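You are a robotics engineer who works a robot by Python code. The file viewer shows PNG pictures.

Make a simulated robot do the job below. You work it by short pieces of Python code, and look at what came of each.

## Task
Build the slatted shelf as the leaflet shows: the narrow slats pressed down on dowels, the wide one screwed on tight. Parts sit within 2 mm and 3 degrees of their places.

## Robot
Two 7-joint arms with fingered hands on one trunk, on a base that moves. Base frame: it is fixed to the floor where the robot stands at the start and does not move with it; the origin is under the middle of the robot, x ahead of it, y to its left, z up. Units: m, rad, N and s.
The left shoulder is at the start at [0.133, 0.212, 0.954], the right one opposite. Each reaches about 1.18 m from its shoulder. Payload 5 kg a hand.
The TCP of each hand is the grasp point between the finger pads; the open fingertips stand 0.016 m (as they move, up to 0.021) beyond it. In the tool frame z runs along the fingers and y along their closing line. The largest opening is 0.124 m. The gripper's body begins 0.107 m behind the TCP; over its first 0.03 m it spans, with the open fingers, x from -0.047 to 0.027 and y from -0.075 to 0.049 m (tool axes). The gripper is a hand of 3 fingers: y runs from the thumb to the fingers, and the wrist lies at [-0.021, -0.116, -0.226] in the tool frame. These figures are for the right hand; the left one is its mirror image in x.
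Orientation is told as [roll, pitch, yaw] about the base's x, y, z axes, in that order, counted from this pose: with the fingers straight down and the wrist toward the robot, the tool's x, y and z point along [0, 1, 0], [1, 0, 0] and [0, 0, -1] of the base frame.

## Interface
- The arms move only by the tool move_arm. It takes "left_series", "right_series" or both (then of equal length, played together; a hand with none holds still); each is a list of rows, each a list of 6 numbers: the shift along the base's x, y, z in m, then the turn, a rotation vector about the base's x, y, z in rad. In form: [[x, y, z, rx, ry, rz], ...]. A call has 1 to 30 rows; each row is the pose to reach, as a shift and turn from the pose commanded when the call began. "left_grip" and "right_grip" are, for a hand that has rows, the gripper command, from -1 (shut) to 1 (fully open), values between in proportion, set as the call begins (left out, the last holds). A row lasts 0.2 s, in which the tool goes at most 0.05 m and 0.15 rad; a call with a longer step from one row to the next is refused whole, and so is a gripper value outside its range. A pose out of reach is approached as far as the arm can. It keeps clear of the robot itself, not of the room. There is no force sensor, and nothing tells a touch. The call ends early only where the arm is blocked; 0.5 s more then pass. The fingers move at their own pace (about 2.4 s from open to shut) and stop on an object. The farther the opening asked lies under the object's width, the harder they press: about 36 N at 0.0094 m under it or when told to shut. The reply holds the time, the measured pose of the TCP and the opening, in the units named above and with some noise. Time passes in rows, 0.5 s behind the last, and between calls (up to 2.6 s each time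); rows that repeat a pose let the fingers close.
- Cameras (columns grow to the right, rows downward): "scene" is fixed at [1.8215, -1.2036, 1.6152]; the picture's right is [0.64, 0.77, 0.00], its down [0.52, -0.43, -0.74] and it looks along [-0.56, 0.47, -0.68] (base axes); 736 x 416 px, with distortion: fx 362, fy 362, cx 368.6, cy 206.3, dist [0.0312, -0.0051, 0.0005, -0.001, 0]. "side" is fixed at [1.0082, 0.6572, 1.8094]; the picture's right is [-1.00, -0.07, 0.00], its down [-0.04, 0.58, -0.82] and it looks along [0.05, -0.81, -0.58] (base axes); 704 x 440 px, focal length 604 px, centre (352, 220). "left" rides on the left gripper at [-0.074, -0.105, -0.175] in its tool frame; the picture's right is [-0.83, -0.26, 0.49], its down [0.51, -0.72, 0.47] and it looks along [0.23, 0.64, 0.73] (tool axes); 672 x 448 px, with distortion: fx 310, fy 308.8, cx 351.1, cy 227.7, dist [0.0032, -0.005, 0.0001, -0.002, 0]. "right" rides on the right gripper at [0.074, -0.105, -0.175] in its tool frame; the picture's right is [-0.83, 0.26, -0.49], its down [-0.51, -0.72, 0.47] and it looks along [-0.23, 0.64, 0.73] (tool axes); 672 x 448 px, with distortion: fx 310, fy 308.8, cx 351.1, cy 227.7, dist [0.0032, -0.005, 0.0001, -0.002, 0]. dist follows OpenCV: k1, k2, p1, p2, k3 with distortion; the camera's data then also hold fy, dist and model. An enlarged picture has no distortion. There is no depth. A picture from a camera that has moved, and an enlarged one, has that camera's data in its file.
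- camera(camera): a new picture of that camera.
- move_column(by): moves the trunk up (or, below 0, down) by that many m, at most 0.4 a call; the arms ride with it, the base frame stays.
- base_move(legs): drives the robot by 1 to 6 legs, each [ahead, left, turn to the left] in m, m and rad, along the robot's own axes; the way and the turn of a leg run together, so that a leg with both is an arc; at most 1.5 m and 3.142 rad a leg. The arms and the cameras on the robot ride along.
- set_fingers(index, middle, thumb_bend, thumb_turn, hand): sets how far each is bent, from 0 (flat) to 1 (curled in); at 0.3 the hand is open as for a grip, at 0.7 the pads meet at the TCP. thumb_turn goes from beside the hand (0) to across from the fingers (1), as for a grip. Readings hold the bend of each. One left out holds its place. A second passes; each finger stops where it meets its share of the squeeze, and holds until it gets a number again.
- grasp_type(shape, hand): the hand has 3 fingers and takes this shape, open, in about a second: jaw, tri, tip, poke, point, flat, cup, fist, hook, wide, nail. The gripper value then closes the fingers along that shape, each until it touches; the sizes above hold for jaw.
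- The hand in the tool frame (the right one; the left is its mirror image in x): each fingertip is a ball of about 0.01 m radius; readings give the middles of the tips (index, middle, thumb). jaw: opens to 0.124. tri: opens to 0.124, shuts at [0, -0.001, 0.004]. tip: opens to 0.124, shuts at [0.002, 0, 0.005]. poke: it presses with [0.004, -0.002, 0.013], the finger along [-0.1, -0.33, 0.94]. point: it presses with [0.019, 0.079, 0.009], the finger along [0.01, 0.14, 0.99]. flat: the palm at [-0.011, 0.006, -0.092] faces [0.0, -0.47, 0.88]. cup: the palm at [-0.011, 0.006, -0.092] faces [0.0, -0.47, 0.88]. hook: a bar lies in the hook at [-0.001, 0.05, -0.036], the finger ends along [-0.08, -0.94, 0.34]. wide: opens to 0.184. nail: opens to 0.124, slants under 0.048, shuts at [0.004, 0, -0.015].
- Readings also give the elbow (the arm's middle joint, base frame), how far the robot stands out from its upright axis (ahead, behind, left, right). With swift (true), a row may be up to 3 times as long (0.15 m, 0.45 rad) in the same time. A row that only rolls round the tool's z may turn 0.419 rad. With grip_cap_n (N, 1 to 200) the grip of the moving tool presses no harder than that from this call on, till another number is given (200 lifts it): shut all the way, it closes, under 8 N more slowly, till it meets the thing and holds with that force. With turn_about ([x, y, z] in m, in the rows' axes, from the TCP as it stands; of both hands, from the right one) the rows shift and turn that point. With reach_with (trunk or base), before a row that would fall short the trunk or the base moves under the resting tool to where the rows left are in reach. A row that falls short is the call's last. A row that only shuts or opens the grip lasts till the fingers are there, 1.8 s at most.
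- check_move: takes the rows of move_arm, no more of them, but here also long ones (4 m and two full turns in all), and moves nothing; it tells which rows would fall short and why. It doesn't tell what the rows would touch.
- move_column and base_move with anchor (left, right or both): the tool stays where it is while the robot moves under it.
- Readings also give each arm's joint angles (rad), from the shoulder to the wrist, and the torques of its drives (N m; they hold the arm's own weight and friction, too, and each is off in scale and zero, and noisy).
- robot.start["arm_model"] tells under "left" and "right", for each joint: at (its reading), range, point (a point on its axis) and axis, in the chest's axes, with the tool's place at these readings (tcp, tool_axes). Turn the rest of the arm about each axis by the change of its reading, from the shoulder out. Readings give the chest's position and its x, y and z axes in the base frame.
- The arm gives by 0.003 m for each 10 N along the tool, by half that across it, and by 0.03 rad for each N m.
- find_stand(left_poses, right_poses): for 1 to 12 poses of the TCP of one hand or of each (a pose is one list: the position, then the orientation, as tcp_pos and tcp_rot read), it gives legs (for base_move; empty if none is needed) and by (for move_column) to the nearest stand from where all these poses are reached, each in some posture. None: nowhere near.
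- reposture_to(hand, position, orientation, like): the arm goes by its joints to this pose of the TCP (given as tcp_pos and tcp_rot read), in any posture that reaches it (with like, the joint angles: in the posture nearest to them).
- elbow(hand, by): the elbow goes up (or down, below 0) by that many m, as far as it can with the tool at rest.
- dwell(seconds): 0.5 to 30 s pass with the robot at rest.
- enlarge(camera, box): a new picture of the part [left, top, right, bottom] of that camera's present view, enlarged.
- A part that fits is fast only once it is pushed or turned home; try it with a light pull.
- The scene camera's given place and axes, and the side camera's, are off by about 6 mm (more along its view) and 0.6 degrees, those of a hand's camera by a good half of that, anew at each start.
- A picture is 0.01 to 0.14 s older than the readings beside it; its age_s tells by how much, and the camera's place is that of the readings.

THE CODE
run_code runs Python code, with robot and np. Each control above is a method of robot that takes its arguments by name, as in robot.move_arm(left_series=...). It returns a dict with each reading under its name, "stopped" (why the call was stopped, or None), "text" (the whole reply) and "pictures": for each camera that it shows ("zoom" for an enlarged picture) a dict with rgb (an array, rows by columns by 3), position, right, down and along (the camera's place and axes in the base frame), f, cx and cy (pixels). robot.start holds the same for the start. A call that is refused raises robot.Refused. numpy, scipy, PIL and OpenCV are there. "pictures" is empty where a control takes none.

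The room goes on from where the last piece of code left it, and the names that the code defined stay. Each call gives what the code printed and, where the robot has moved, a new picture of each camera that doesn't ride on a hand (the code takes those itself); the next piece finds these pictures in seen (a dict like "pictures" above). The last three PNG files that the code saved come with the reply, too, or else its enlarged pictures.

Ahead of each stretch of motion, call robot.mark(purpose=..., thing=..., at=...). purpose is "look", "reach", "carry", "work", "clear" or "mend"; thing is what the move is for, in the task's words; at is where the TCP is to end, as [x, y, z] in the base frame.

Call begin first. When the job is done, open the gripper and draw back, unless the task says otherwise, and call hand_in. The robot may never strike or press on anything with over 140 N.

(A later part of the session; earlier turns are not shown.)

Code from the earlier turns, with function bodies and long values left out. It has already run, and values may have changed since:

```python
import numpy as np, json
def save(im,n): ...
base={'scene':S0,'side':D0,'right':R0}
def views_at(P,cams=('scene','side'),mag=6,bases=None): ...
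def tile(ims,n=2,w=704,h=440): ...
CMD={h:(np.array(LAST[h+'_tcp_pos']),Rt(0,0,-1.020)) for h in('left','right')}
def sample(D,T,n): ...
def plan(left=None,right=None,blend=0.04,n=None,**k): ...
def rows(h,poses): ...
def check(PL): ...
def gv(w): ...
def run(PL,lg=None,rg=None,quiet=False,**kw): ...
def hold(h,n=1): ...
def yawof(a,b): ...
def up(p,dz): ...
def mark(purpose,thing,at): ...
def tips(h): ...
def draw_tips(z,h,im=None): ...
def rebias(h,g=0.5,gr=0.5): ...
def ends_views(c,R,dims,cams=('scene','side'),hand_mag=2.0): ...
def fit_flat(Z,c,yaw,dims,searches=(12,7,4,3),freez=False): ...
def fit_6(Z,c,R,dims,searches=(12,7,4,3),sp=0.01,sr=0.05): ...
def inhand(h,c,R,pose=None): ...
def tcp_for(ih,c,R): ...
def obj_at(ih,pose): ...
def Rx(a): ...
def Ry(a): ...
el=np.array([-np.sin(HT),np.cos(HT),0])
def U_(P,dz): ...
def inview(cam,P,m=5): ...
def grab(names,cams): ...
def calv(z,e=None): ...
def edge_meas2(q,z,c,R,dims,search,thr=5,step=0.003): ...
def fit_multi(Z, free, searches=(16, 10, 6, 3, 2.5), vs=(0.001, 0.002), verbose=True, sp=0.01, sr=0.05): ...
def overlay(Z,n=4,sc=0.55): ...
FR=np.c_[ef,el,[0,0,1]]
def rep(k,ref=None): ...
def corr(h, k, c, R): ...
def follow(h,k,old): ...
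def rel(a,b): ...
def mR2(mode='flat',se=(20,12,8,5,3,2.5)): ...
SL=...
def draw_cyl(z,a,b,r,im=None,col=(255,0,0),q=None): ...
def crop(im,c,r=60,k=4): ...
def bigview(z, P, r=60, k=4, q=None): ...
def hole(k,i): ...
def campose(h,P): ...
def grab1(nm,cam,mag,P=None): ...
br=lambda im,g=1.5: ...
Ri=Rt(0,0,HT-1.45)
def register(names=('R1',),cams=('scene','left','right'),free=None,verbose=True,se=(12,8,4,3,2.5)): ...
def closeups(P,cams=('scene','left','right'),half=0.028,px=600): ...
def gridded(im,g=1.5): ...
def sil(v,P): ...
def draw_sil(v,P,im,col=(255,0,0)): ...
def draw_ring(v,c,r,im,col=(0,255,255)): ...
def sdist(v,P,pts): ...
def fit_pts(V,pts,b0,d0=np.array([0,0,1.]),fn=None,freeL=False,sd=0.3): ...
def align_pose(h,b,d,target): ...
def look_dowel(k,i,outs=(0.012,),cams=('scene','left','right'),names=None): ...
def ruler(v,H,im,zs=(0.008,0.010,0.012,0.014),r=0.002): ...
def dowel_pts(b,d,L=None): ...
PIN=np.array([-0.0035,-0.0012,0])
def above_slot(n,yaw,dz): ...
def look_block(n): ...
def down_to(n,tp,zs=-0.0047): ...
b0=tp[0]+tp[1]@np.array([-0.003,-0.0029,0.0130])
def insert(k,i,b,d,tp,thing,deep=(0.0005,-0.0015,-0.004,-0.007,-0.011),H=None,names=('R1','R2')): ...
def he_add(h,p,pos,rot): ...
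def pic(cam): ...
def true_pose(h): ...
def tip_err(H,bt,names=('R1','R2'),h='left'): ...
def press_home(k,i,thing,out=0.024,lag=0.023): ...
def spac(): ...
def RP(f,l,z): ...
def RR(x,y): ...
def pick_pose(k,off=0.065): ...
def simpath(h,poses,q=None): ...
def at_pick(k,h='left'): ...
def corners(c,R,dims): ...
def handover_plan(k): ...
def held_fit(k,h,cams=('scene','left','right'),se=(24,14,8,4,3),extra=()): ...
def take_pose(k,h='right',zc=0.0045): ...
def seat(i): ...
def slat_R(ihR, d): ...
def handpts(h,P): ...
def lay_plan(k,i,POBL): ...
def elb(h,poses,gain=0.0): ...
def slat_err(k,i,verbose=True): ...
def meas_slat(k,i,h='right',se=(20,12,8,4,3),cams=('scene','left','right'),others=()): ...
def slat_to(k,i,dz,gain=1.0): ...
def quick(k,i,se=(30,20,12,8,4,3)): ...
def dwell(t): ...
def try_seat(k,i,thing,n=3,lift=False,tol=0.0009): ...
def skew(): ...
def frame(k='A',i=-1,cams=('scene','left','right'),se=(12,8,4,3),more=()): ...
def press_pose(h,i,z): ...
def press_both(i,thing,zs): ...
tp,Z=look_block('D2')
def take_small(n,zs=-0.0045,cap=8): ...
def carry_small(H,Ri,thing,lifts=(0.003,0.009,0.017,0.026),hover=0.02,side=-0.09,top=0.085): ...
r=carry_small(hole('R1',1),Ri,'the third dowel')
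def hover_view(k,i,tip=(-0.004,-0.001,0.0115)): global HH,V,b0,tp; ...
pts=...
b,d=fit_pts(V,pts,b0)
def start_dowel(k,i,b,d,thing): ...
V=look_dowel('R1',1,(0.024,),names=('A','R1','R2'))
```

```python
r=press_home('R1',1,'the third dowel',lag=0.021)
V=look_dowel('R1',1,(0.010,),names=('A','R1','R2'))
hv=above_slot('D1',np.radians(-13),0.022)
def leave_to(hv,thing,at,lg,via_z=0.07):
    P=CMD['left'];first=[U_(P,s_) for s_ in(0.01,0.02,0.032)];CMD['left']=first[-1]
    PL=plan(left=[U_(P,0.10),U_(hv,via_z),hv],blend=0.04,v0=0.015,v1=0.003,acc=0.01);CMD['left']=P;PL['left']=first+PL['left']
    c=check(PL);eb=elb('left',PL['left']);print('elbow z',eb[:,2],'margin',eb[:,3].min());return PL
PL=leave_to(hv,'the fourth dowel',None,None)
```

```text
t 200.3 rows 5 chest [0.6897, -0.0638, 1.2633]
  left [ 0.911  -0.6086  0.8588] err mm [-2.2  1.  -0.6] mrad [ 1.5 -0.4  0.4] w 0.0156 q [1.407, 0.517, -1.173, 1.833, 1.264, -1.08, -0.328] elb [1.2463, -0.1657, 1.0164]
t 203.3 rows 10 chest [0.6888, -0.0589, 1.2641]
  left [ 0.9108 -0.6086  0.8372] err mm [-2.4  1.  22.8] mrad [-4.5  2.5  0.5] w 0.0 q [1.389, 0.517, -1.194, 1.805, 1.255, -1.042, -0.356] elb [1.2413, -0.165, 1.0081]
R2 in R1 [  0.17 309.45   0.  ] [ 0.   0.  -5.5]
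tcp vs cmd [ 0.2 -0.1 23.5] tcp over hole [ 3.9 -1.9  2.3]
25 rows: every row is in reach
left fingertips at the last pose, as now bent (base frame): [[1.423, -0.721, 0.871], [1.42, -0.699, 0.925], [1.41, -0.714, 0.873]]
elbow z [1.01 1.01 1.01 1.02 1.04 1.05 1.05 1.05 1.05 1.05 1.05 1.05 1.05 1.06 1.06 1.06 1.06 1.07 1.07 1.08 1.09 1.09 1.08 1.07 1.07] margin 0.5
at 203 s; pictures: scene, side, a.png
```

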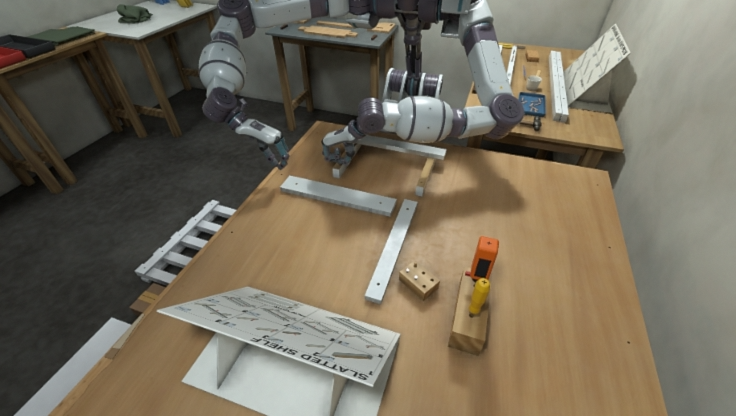

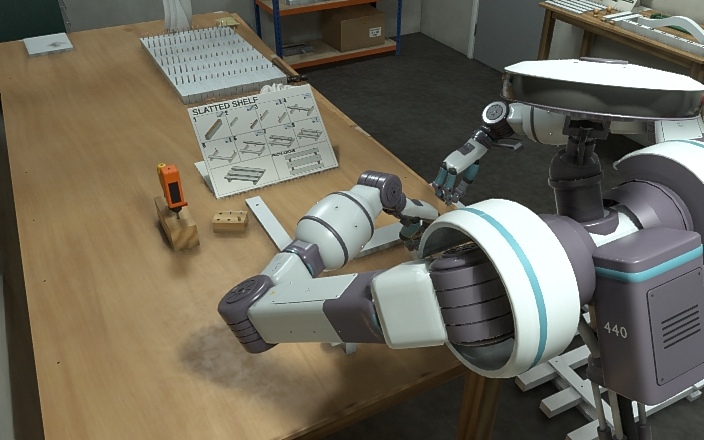

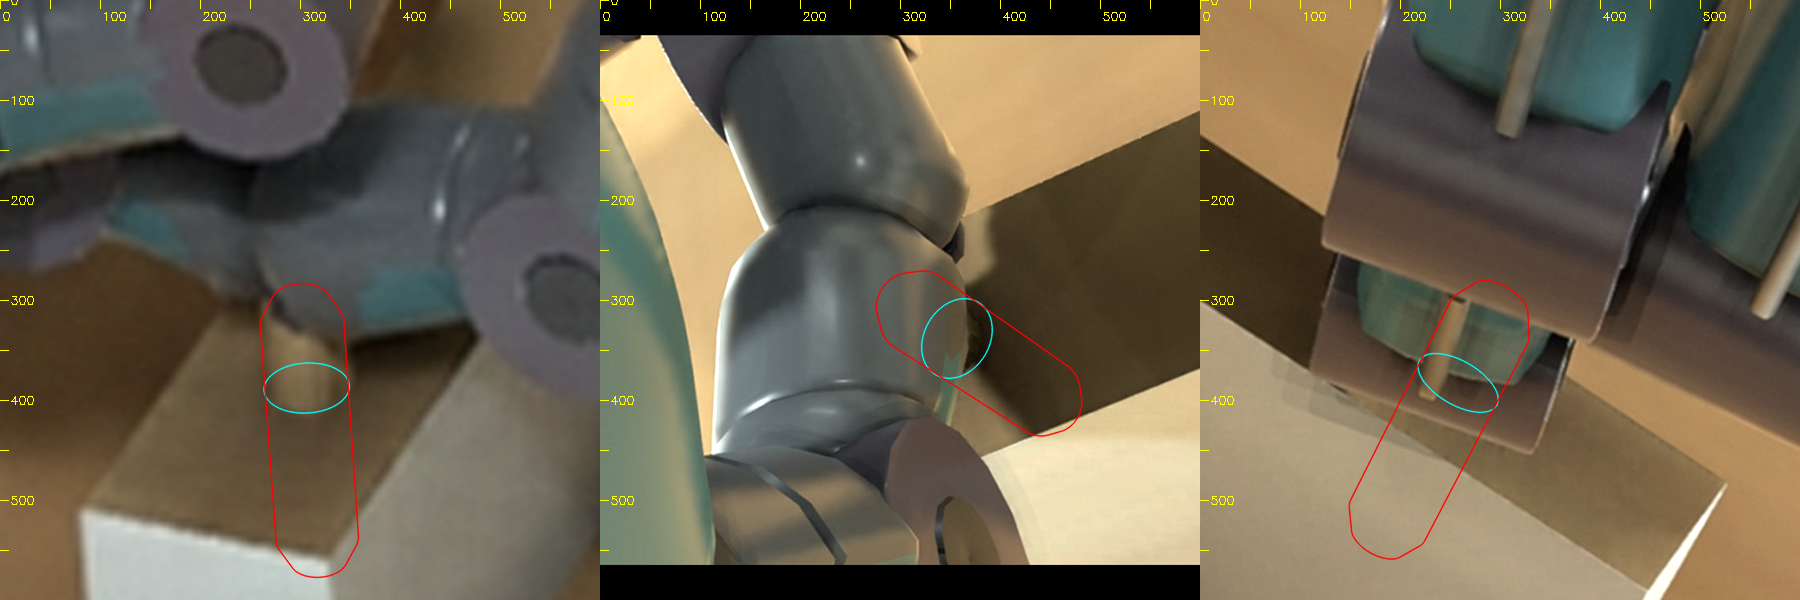

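```python
Z=register(('A','R1','R2'),free={'R1':'flat','R2':'flat'},verbose=False)
H=hole('R1',1);tp=true_pose('left');print((FR.T@(tp[0]-H)*1000).round(1),((tp[0]-CMD['left'][0])*1000).round(1))
V=closeups(up(H,0.01))
save(np.hstack([ruler(v,H,draw_ring(v,H,0.004,gridded(v['rgb']))) for v in V]),'a')
save(tile([base[c]['rgb'] for c in('scene','left','right')]+[pic('side')['rgb']]),'b')
```

```text
[ 3.9 -1.9  2.2] [ 0.2 -0.1 23.4]
at 203 s; pictures: a.png, b.png
```

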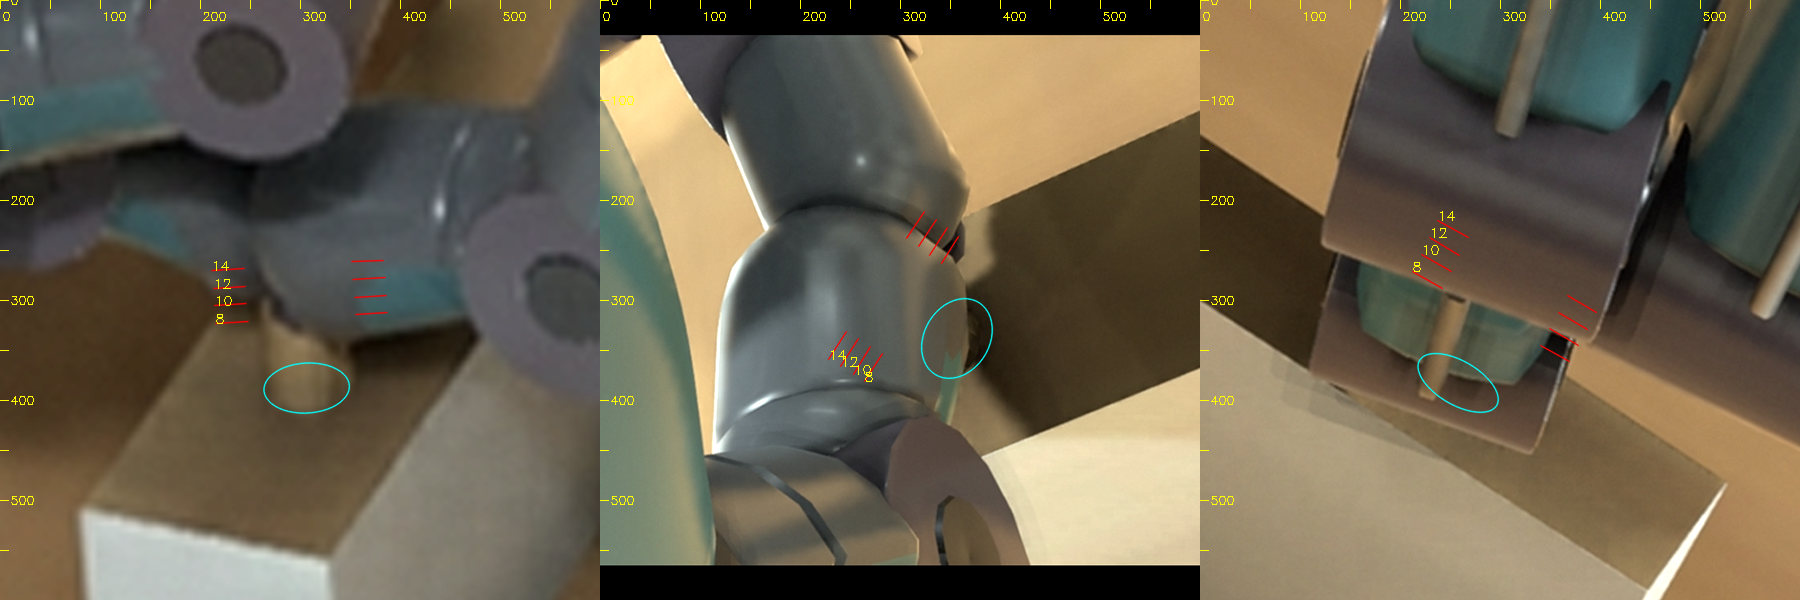

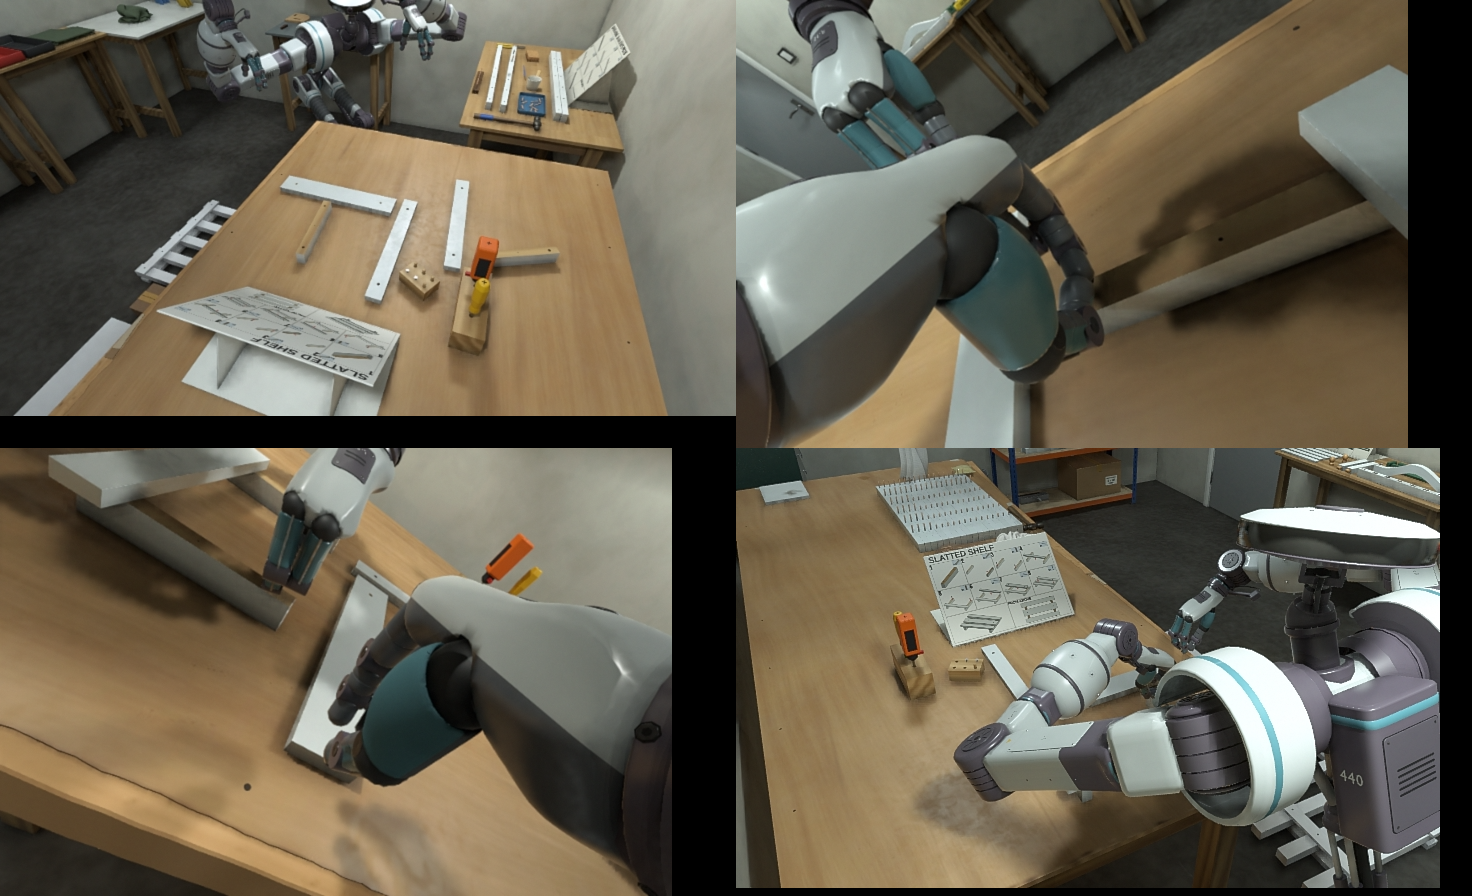

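```python
hv=above_slot('D1',np.radians(-13),0.022)
PL=leave_to(hv,'dowel',SL['D1'],gv(0.02))
mark('reach','fourth dowel',SL['D1'])
r=run(PL,lg=gv(0.02),grip_cap_n=8)
Z=register(('A','R1','R2'),free={'R1':'flat','R2':'flat'},verbose=False);rel('R1','R2');spac()
H=hole('R1',1);V=closeups(up(H,0.01),('scene','right'))
save(np.hstack([ruler(v,H,draw_sil(v,dowel_pts(up(H,-0.02),np.array([0,0,1.])),gridded(v['rgb']))) for v in V]),'a')
```

```text
25 rows: every row is in reach
left fingertips at the last pose, as now bent (base frame): [[1.423, -0.721, 0.871], [1.42, -0.699, 0.925], [1.41, -0.714, 0.873]]
elbow z [1.01 1.01 1.01 1.02 1.04 1.05 1.05 1.05 1.05 1.05 1.05 1.05 1.05 1.06 1.06 1.06 1.06 1.07 1.07 1.08 1.09 1.09 1.08 1.07 1.07] margin 0.5
t 208.8 rows 25 chest [0.6911, -0.0632, 1.2636]
  left [ 1.4193 -0.7102  0.8533] err mm [-0.7  2.8 -0.2] mrad [-0.7  1.2  0.9] w 0.0209 q [1.536, 0.415, -0.956, 1.025, 0.375, -1.44, 1.255] elb [1.2333, -0.2268, 1.0628]
R2 in R1 [  0.37 309.45   0.  ] [ 0.   0.  -3.4]
near 309.75 far 309.15
at 209 s; pictures: scene, side, a.png
```

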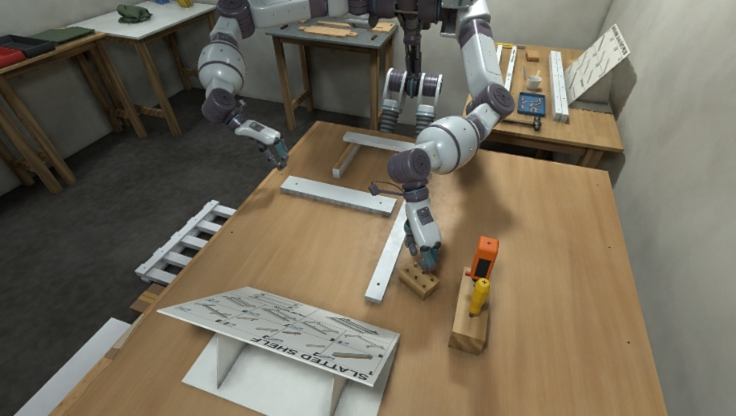

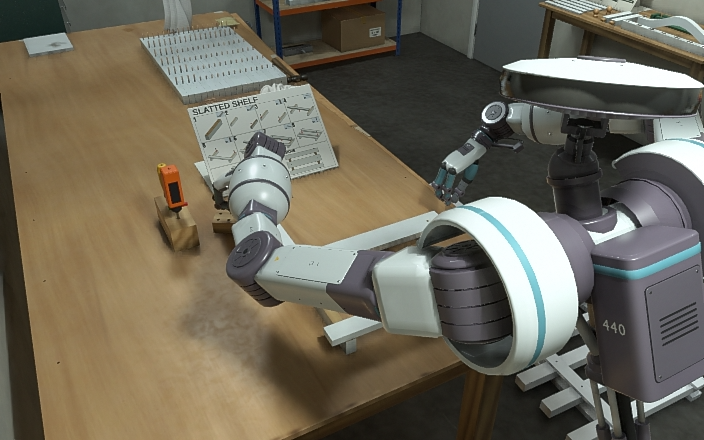

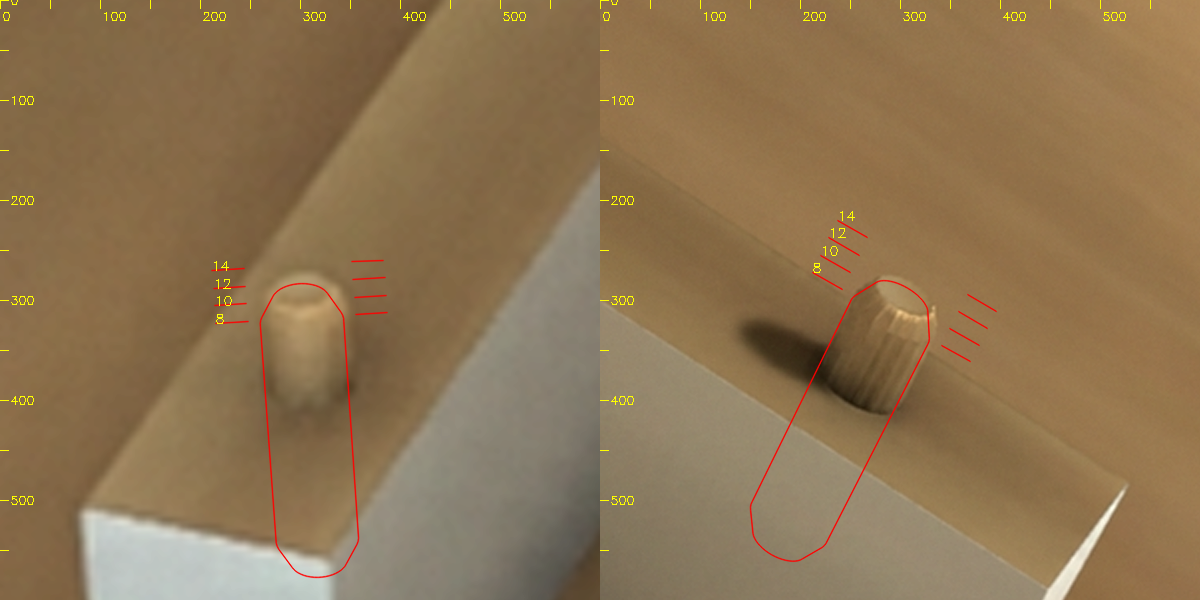

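```python
V=closeups(up(H,0.006),('scene','right'),half=0.012,px=700)
ims=[]
for v in V:
    im=gridded(v['rgb'])
    draw_ring(v,H,0.004,im);draw_ring(v,up(H,0.010),0.0027,im,(255,0,0));draw_ring(v,up(H,0.011),0.0027,im,(0,255,0))
    ims.append(np.vstack([im,gridded(v['rgb'])]))
save(np.hstack(ims),'a')
```

```text
at 209 s; pictures: a.png
```

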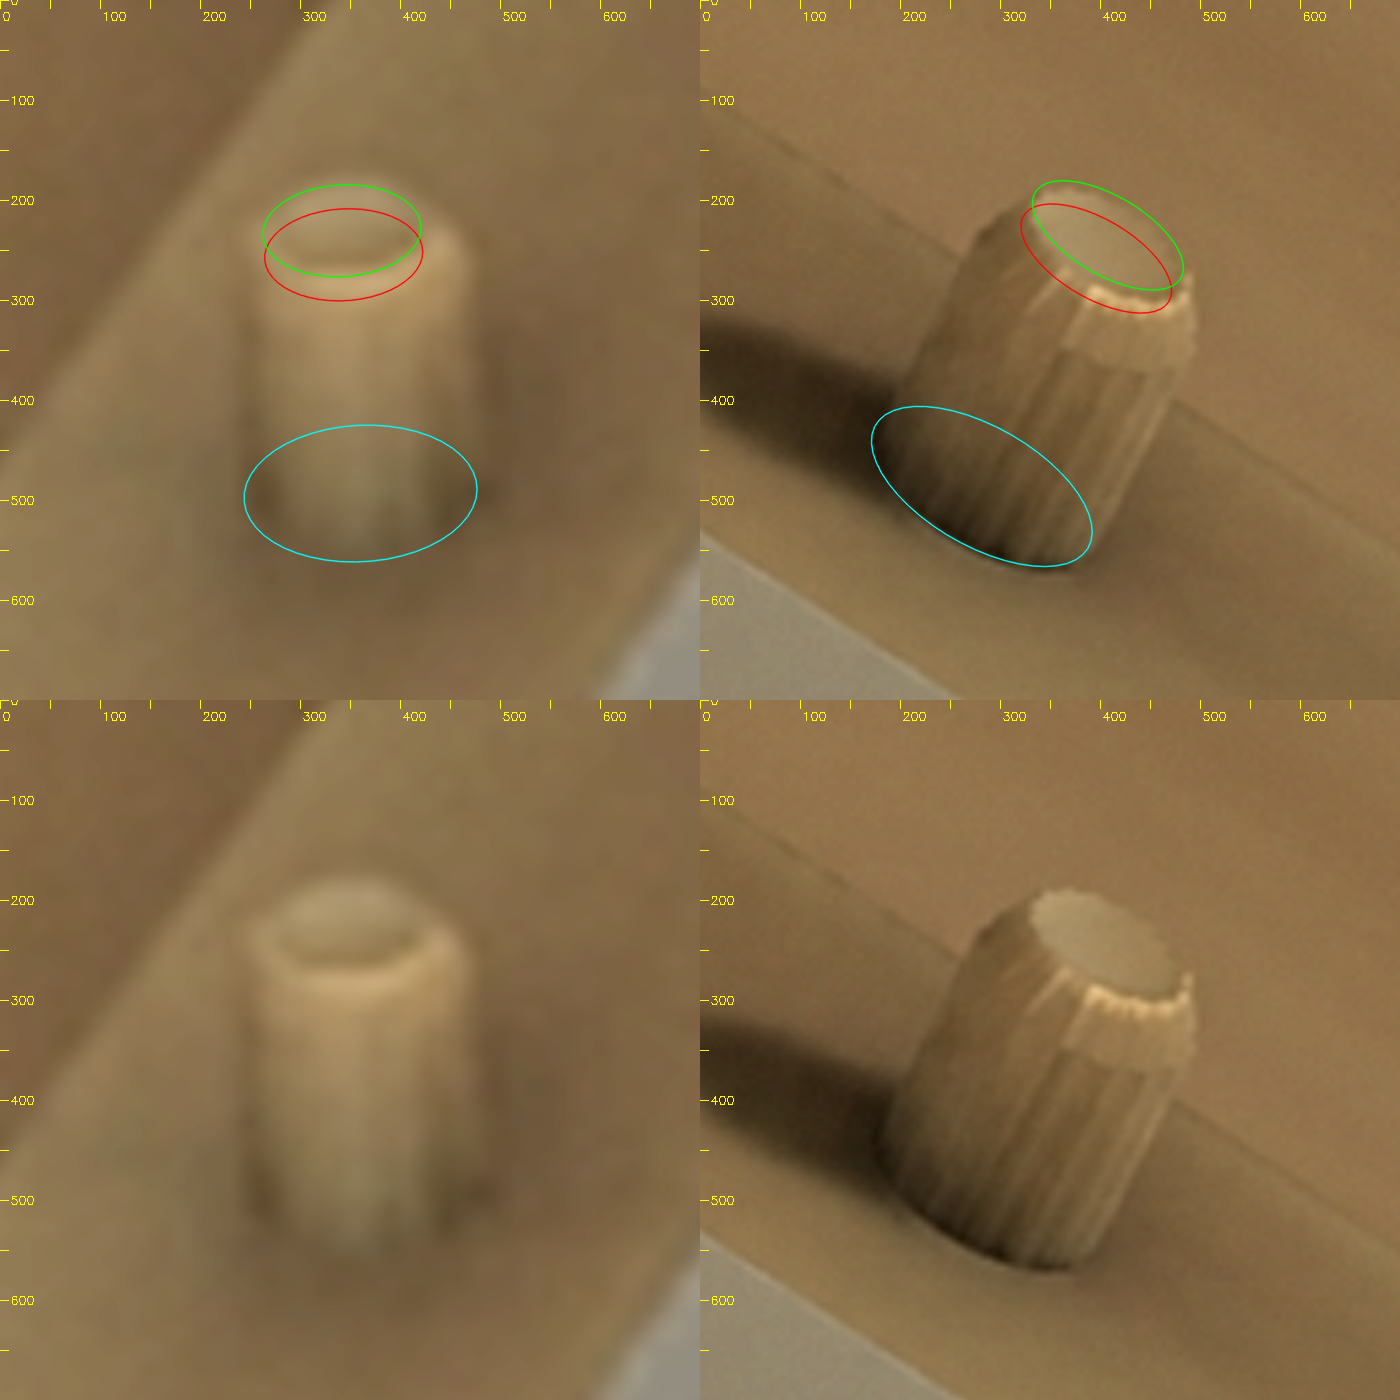

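```python
take_small('D1')
```

```text
view left [ 0.3  0.2  0.7 -1.7 -1.3 -2.8]
  [('le', 'blk', 104, 112), ('sc', 'blk', 65, 152)]
tcp vs cmd [0.7 2.  0. ] D1 in tool [-5.6 -1.4 22. ] tips [[-0.0051, 0.0203, -0.0147], [0.0137, -0.0045, -0.0579], [-0.0024, -0.0203, -0.017]]
t 209.8 rows 3 chest [0.6907, -0.0644, 1.2644]
  left [ 1.4191 -0.7132  0.8286] err mm [-0.2  1.9  1.6] mrad [-0.7  1.2  0.9] w 0.0209 q [1.531, 0.403, -0.983, 0.984, 0.379, -1.396, 1.272] elb [1.2295, -0.2318, 1.0558]
 view left [ 0.1  0.2  0.2 -1.2 -1.2 -2.7]
  [('le', 'blk', 85, 91), ('sc', 'blk', 66, 154)]
tcp vs cmd [0.9 0.9 1. ] D1 in tool [-2.5 -1.6 -3.6] tips [[-0.0051, 0.0203, -0.0147], [0.0137, -0.0045, -0.0579], [-0.0024, -0.0203, -0.017]]
t 211.5 rows 1 chest [0.6906, -0.0645, 1.2644]
  left [ 1.419  -0.7132  0.8288] err mm [-0.3  1.9  1.8] mrad [-0.7  1.2  0.9] w 0.004 q [1.531, 0.403, -0.983, 0.984, 0.379, -1.396, 1.272] elb [1.2295, -0.2318, 1.0558]
 view left [-0.   0.2  0.2 -1.2 -1.4 -2.9]
  [('le', 'blk', 85, 89), ('sc', 'blk', 60, 144)]
tcp vs cmd [0.8 0.9 1.2] D1 in tool [-2.5 -1.6 -3.3] tips [[-0.0075, 0.0093, -0.0153], [0.0134, -0.0043, -0.0638], [-0.0033, -0.0133, -0.0171]]
at 211 s; pictures: scene, side, a.png
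```

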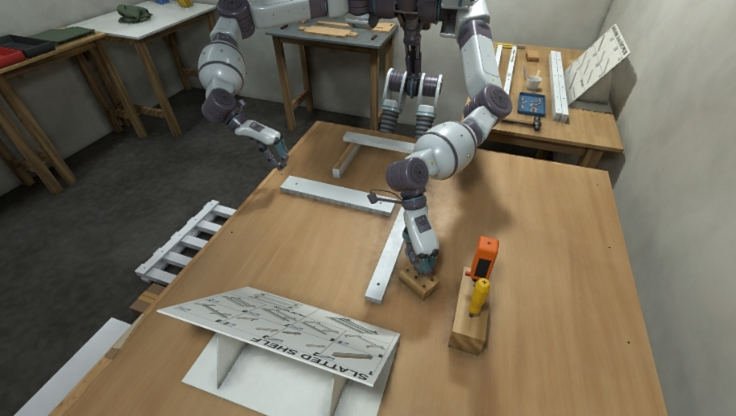

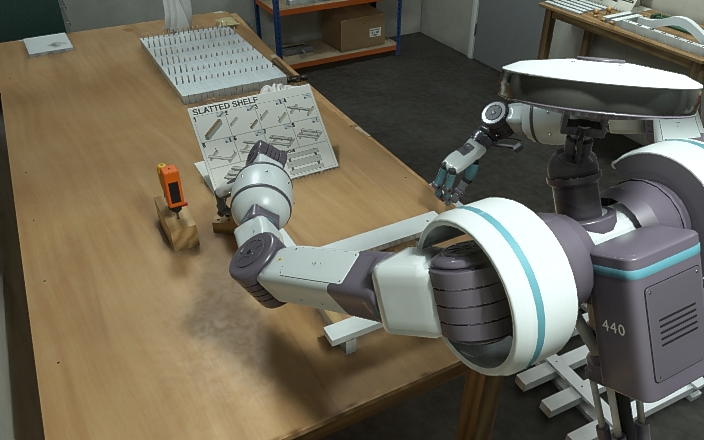

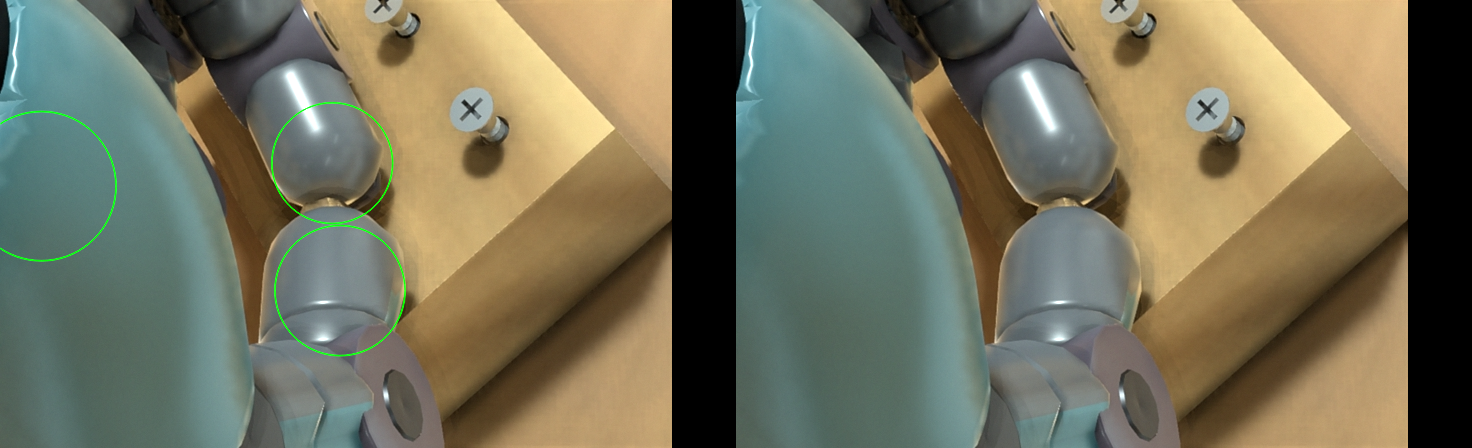

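```python
r=carry_small(hole('R2',1),Ri,'fourth dowel')
if r is not None: hover_view('R2',1)
```

```text
28 rows: every row is in reach
left fingertips at the last pose, as now bent (base frame): [[1.166, -0.45, 0.871], [1.191, -0.456, 0.919], [1.187, -0.439, 0.873]]
elbow z 1.06 margin 0.33
t 217.6 rows 28 chest [0.6897, -0.0634, 1.262]
  left [ 1.1778 -0.45    0.8578] err mm [-0.9 -0.5  2.2] mrad [1.7 2.6 3.9] w 0.0028 q [1.264, 1.0, -0.96, 1.854, 1.646, -1.15, -0.815] elb [1.3249, 0.0493, 1.0751]
hole mouth minus rail hole (fwd,left,up mm): right [-0.56  0.53 -0.36] left [-0.4   0.34 -0.32] roll -6.2
R2 in R1 [  0.4  309.59   0.  ] [ 0.   0.  -6.6]
near 310.19 far 308.99
far holes off square (mm, +left) [ 0.32 -0.87]
at 218 s; pictures: scene, side, a.png
```

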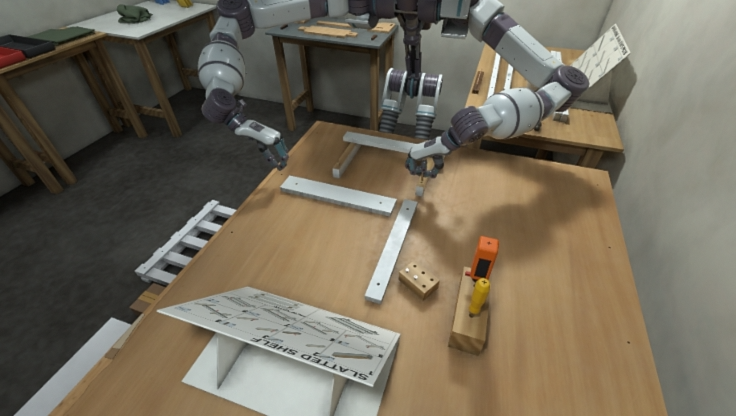

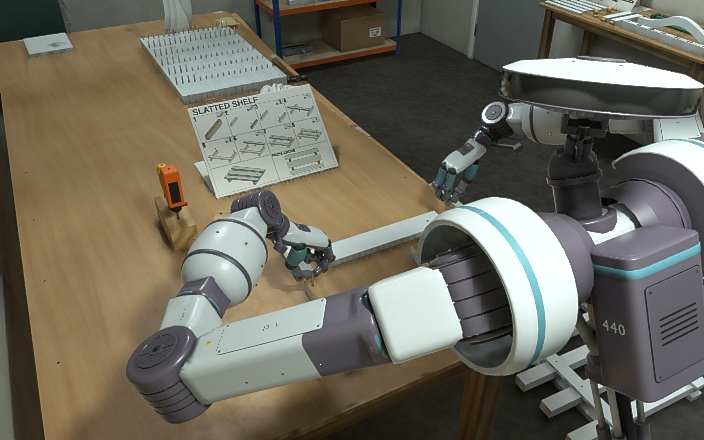

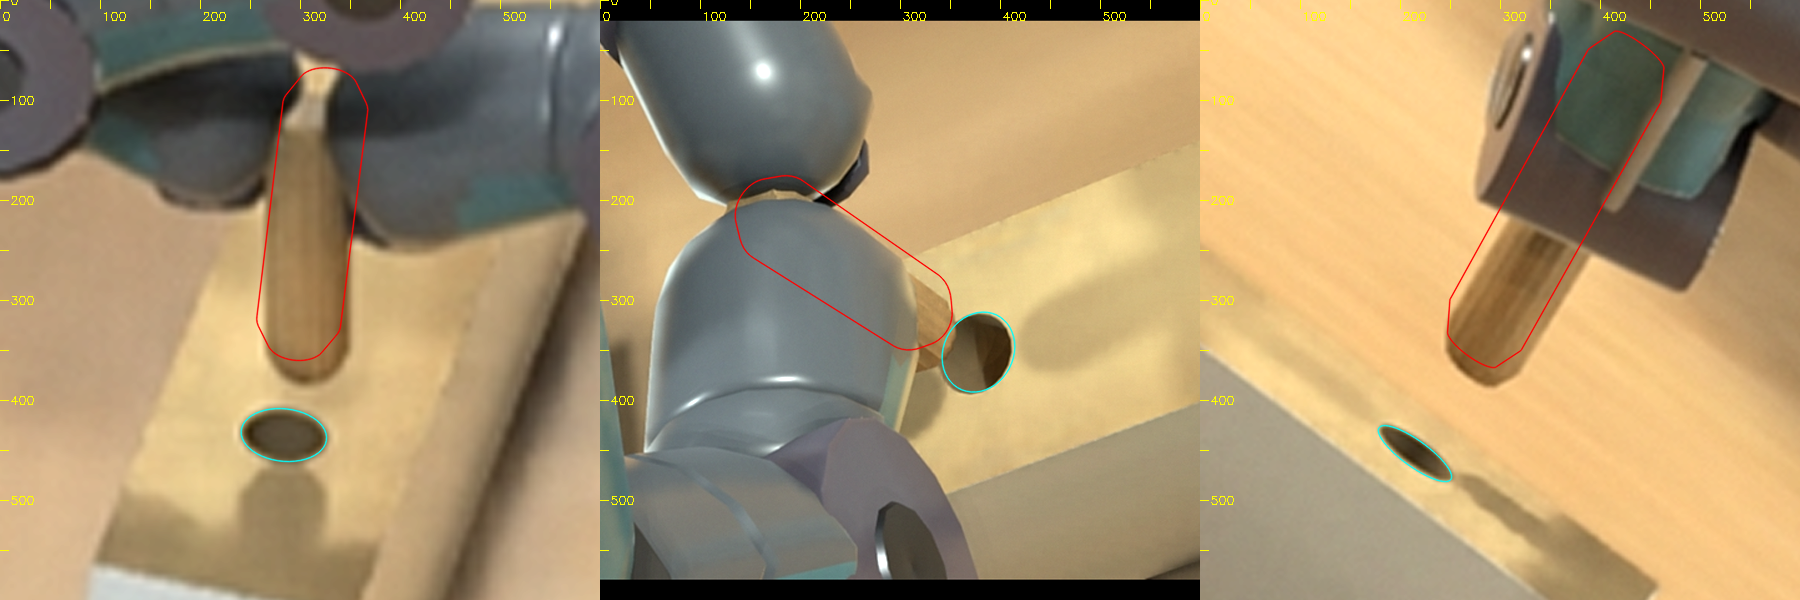

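```python
pts={'scene':np.array([[265,240],[265,280],[265,330],[266,355],[285,378],[307,384],[330,378],[347,352],[348,310],[348,260]],float),
'left':np.array([[312,273],[330,287],[345,300],[354,325],[345,355],[330,369],[318,373]],float),
'right':np.array([[305,230],[280,275],[255,320],[246,345],[256,372],[285,387],[312,378],[335,345],[360,300],[385,257]],float)}
b,d=fit_pts(V,pts,b0);print(FR.T@(b-HH)*1000,FR.T@d)
save(np.hstack([draw_sil(v,dowel_pts(b,d),gridded(v['rgb'])) for v in V]),'a')
```

```text
rms px 1.62 sd [ 0.1   0.11  0.1  14.56 14.01] []
[0.8553 1.5579 9.0355] [ 0.0052 -0.1008  0.9949]
at 218 s; pictures: a.png
```

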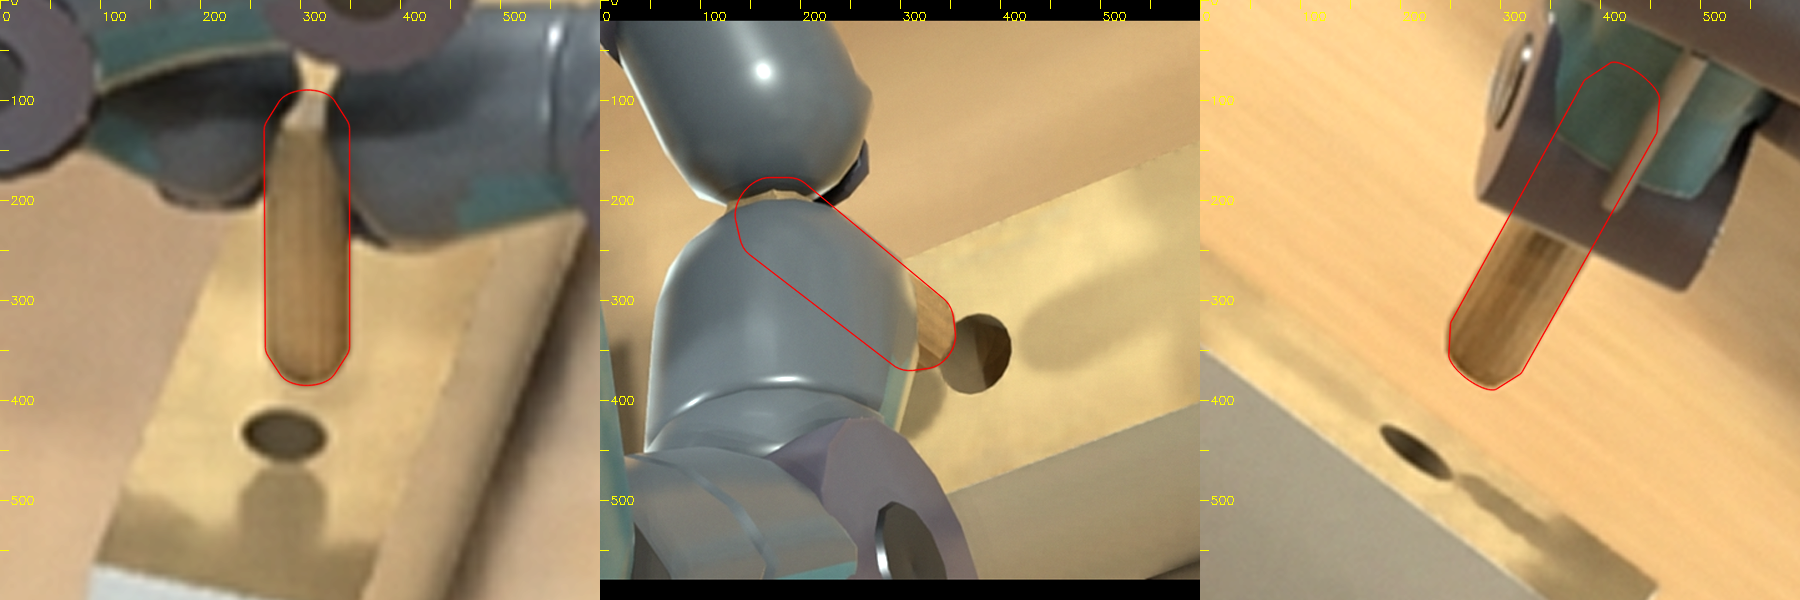

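```python
ok=start_dowel('R2',1,b,d,'fourth dowel');print(ok)
V=look_dowel('R2',1,(0.022,),names=('A','R1','R2'))
```

```text
tip-hole [ 0.3   0.28 -0.17]
tip-hole [0.26 0.39 2.15]
t 221.2 rows 5 chest [0.6902, -0.0627, 1.2644]
  left [ 1.1761 -0.4481  0.8421] err mm [-1.2  0.7  3.9] mrad [-1.2 -3.3  3.8] w 0.0039 q [1.192, 1.009, -0.922, 1.824, 1.73, -1.08, -0.92] elb [1.3184, 0.0613, 1.0621]
True
R2 in R1 [  0.41 309.17   0.  ] [ 0.   0.  -8.8]
tcp vs cmd [-0.1  0.5  4. ] tcp over hole [ 2.6 -0.9  6.7]
at 221 s; pictures: scene, side, a.png
```

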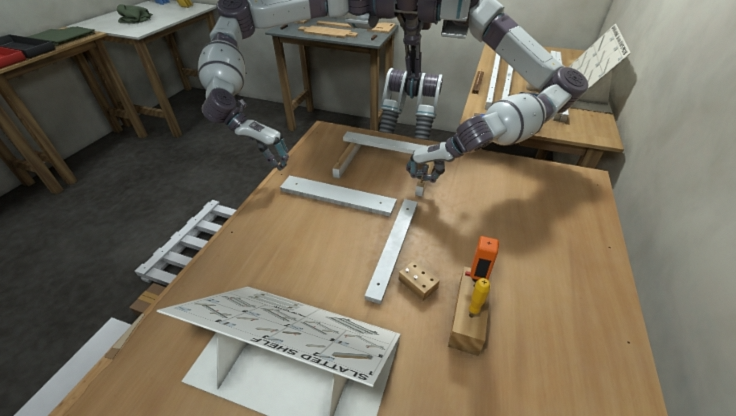

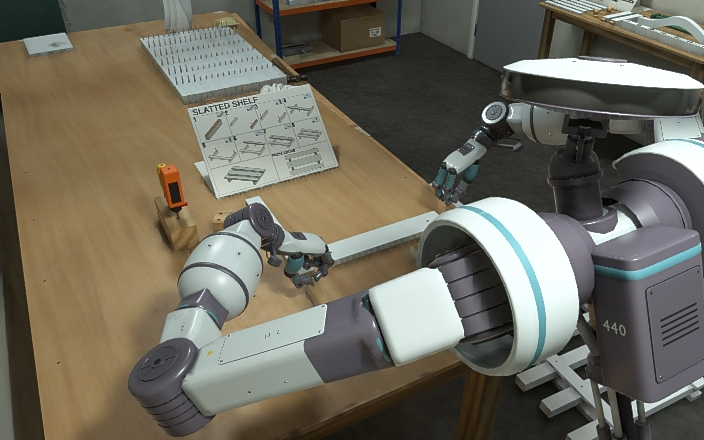

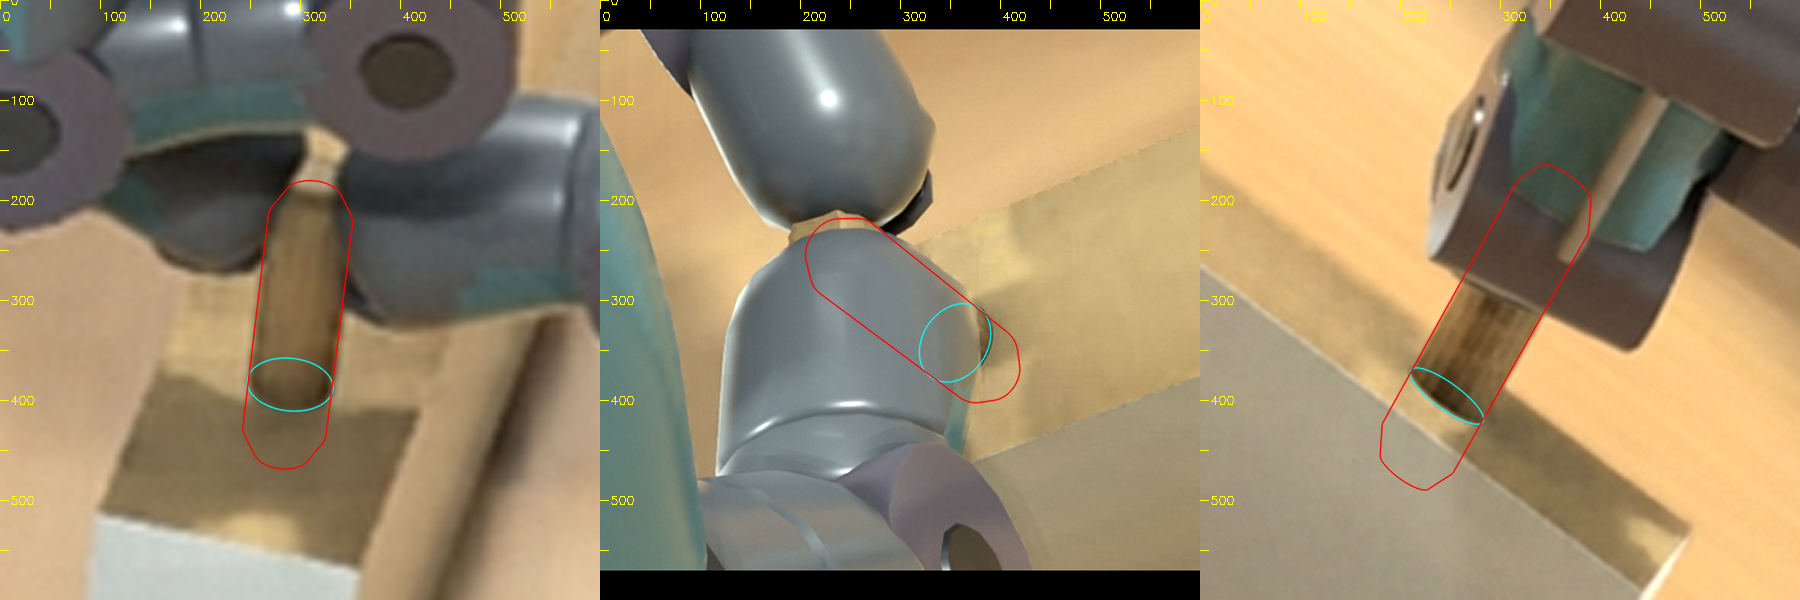

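```python
r=press_home('R2',1,'fourth dowel',out=0.026,lag=0.026)
V=look_dowel('R2',1,(0.010,),names=('A','R1','R2'));spac()
```

```text
t 222.7 rows 5 chest [0.6905, -0.0642, 1.2639]
  left [ 1.1769 -0.4506  0.8608] err mm [-0.7 -0.1 -0.6] mrad [ 0.2 -3.5  4.7] w 0.0146 q [1.213, 1.012, -0.908, 1.84, 1.735, -1.103, -0.894] elb [1.3239, 0.059, 1.0666]
t 225.7 rows 10 chest [0.687, -0.0593, 1.2637]
  left [ 1.1785 -0.4501  0.8342] err mm [ 0.9  0.4 24.8] mrad [-9.9 -5.2  6.7] w 0.0023 q [1.185, 0.998, -0.925, 1.803, 1.726, -1.068, -0.939] elb [1.3188, 0.0623, 1.063]
R2 in R1 [  0.59 309.23   0.  ] [ 0.   0.  -9.2]
tcp vs cmd [ 0.2  0.7 26.1] tcp over hole [ 4.4 -1.1 -0.1]
near 310.06 far 308.40
at 226 s; pictures: scene, side, a.png
```

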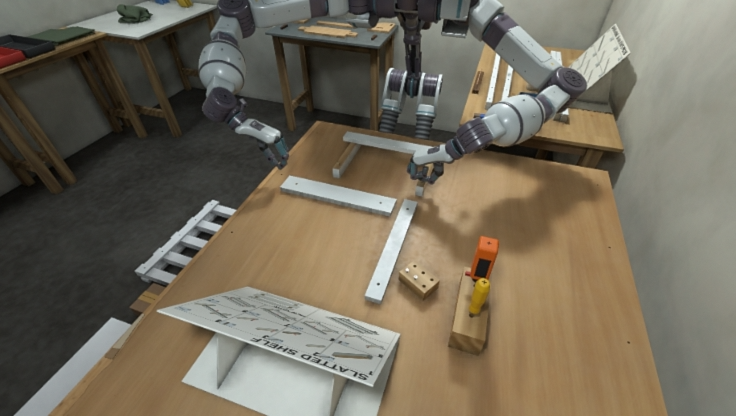

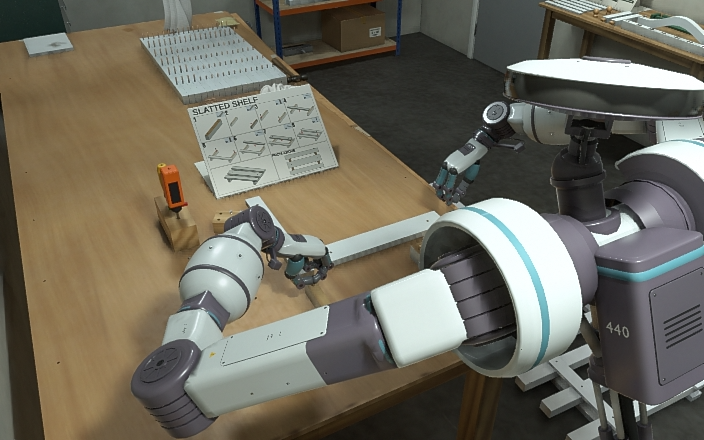

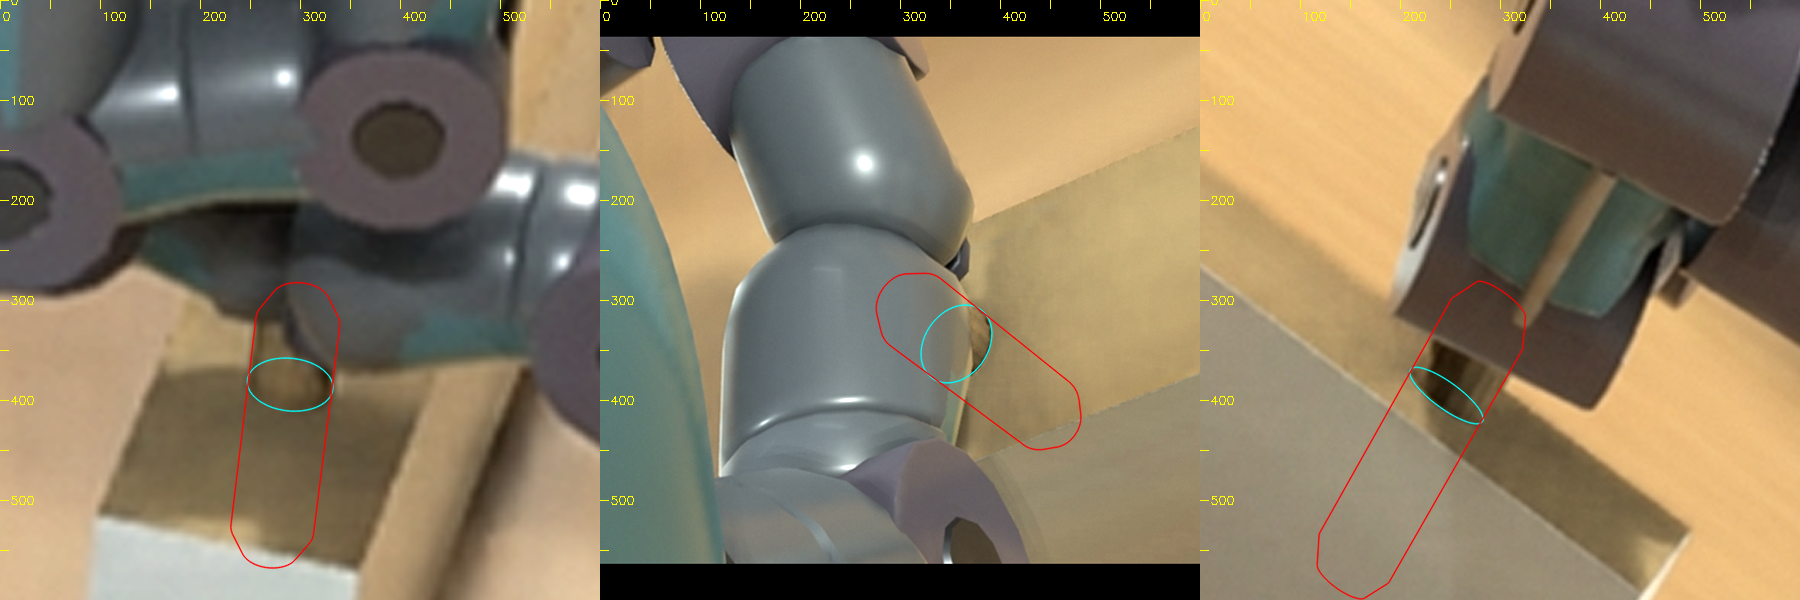

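```python
P=CMD['left'];mark('work','left rail',up(hole('R2',1),0.001)+0.0016*el)
Q=U_(P,0.0225)
r=run({'left':[U_(P,0.012),U_(P,0.02),Q,(Q[0]+0.0012*el,Q[1]),(Q[0]+0.0024*el,Q[1])]})
Z,off=frame();tp=true_pose('left');print('tcp vs cmd',(FR.T@(tp[0]-CMD['left'][0])*1000).round(1),'tcp over hole',(FR.T@(tp[0]-hole('R2',1))*1000).round(1))
```

```text
t 227.1 rows 5 chest [0.6898, -0.0647, 1.2642]
  left [ 1.1783 -0.449   0.836 ] err mm [-1.3  0.2  4.1] mrad [-2.  -3.9  2.9] w 0.0 q [1.185, 1.005, -0.92, 1.815, 1.728, -1.079, -0.93] elb [1.3178, 0.0605, 1.0622]
hole mouth minus rail hole (fwd,left,up mm): right [-2.04  2.52 -1.57] left [-1.01  2.43 -0.83] roll -3.1
R2 in R1 [ -0.05 309.64   0.  ] [ 0.   0.  -4.9]
near 310.08 far 309.20
far holes off square (mm, +left) [ 0.57 -0.32]
tcp vs cmd [-0.9 -0.8  5.6] tcp over hole [ 3.8 -0.4  1.9]
at 227 s; pictures: scene, side, 1868_zoom.png, 1869_zoom.png, 1870_zoom.png
```

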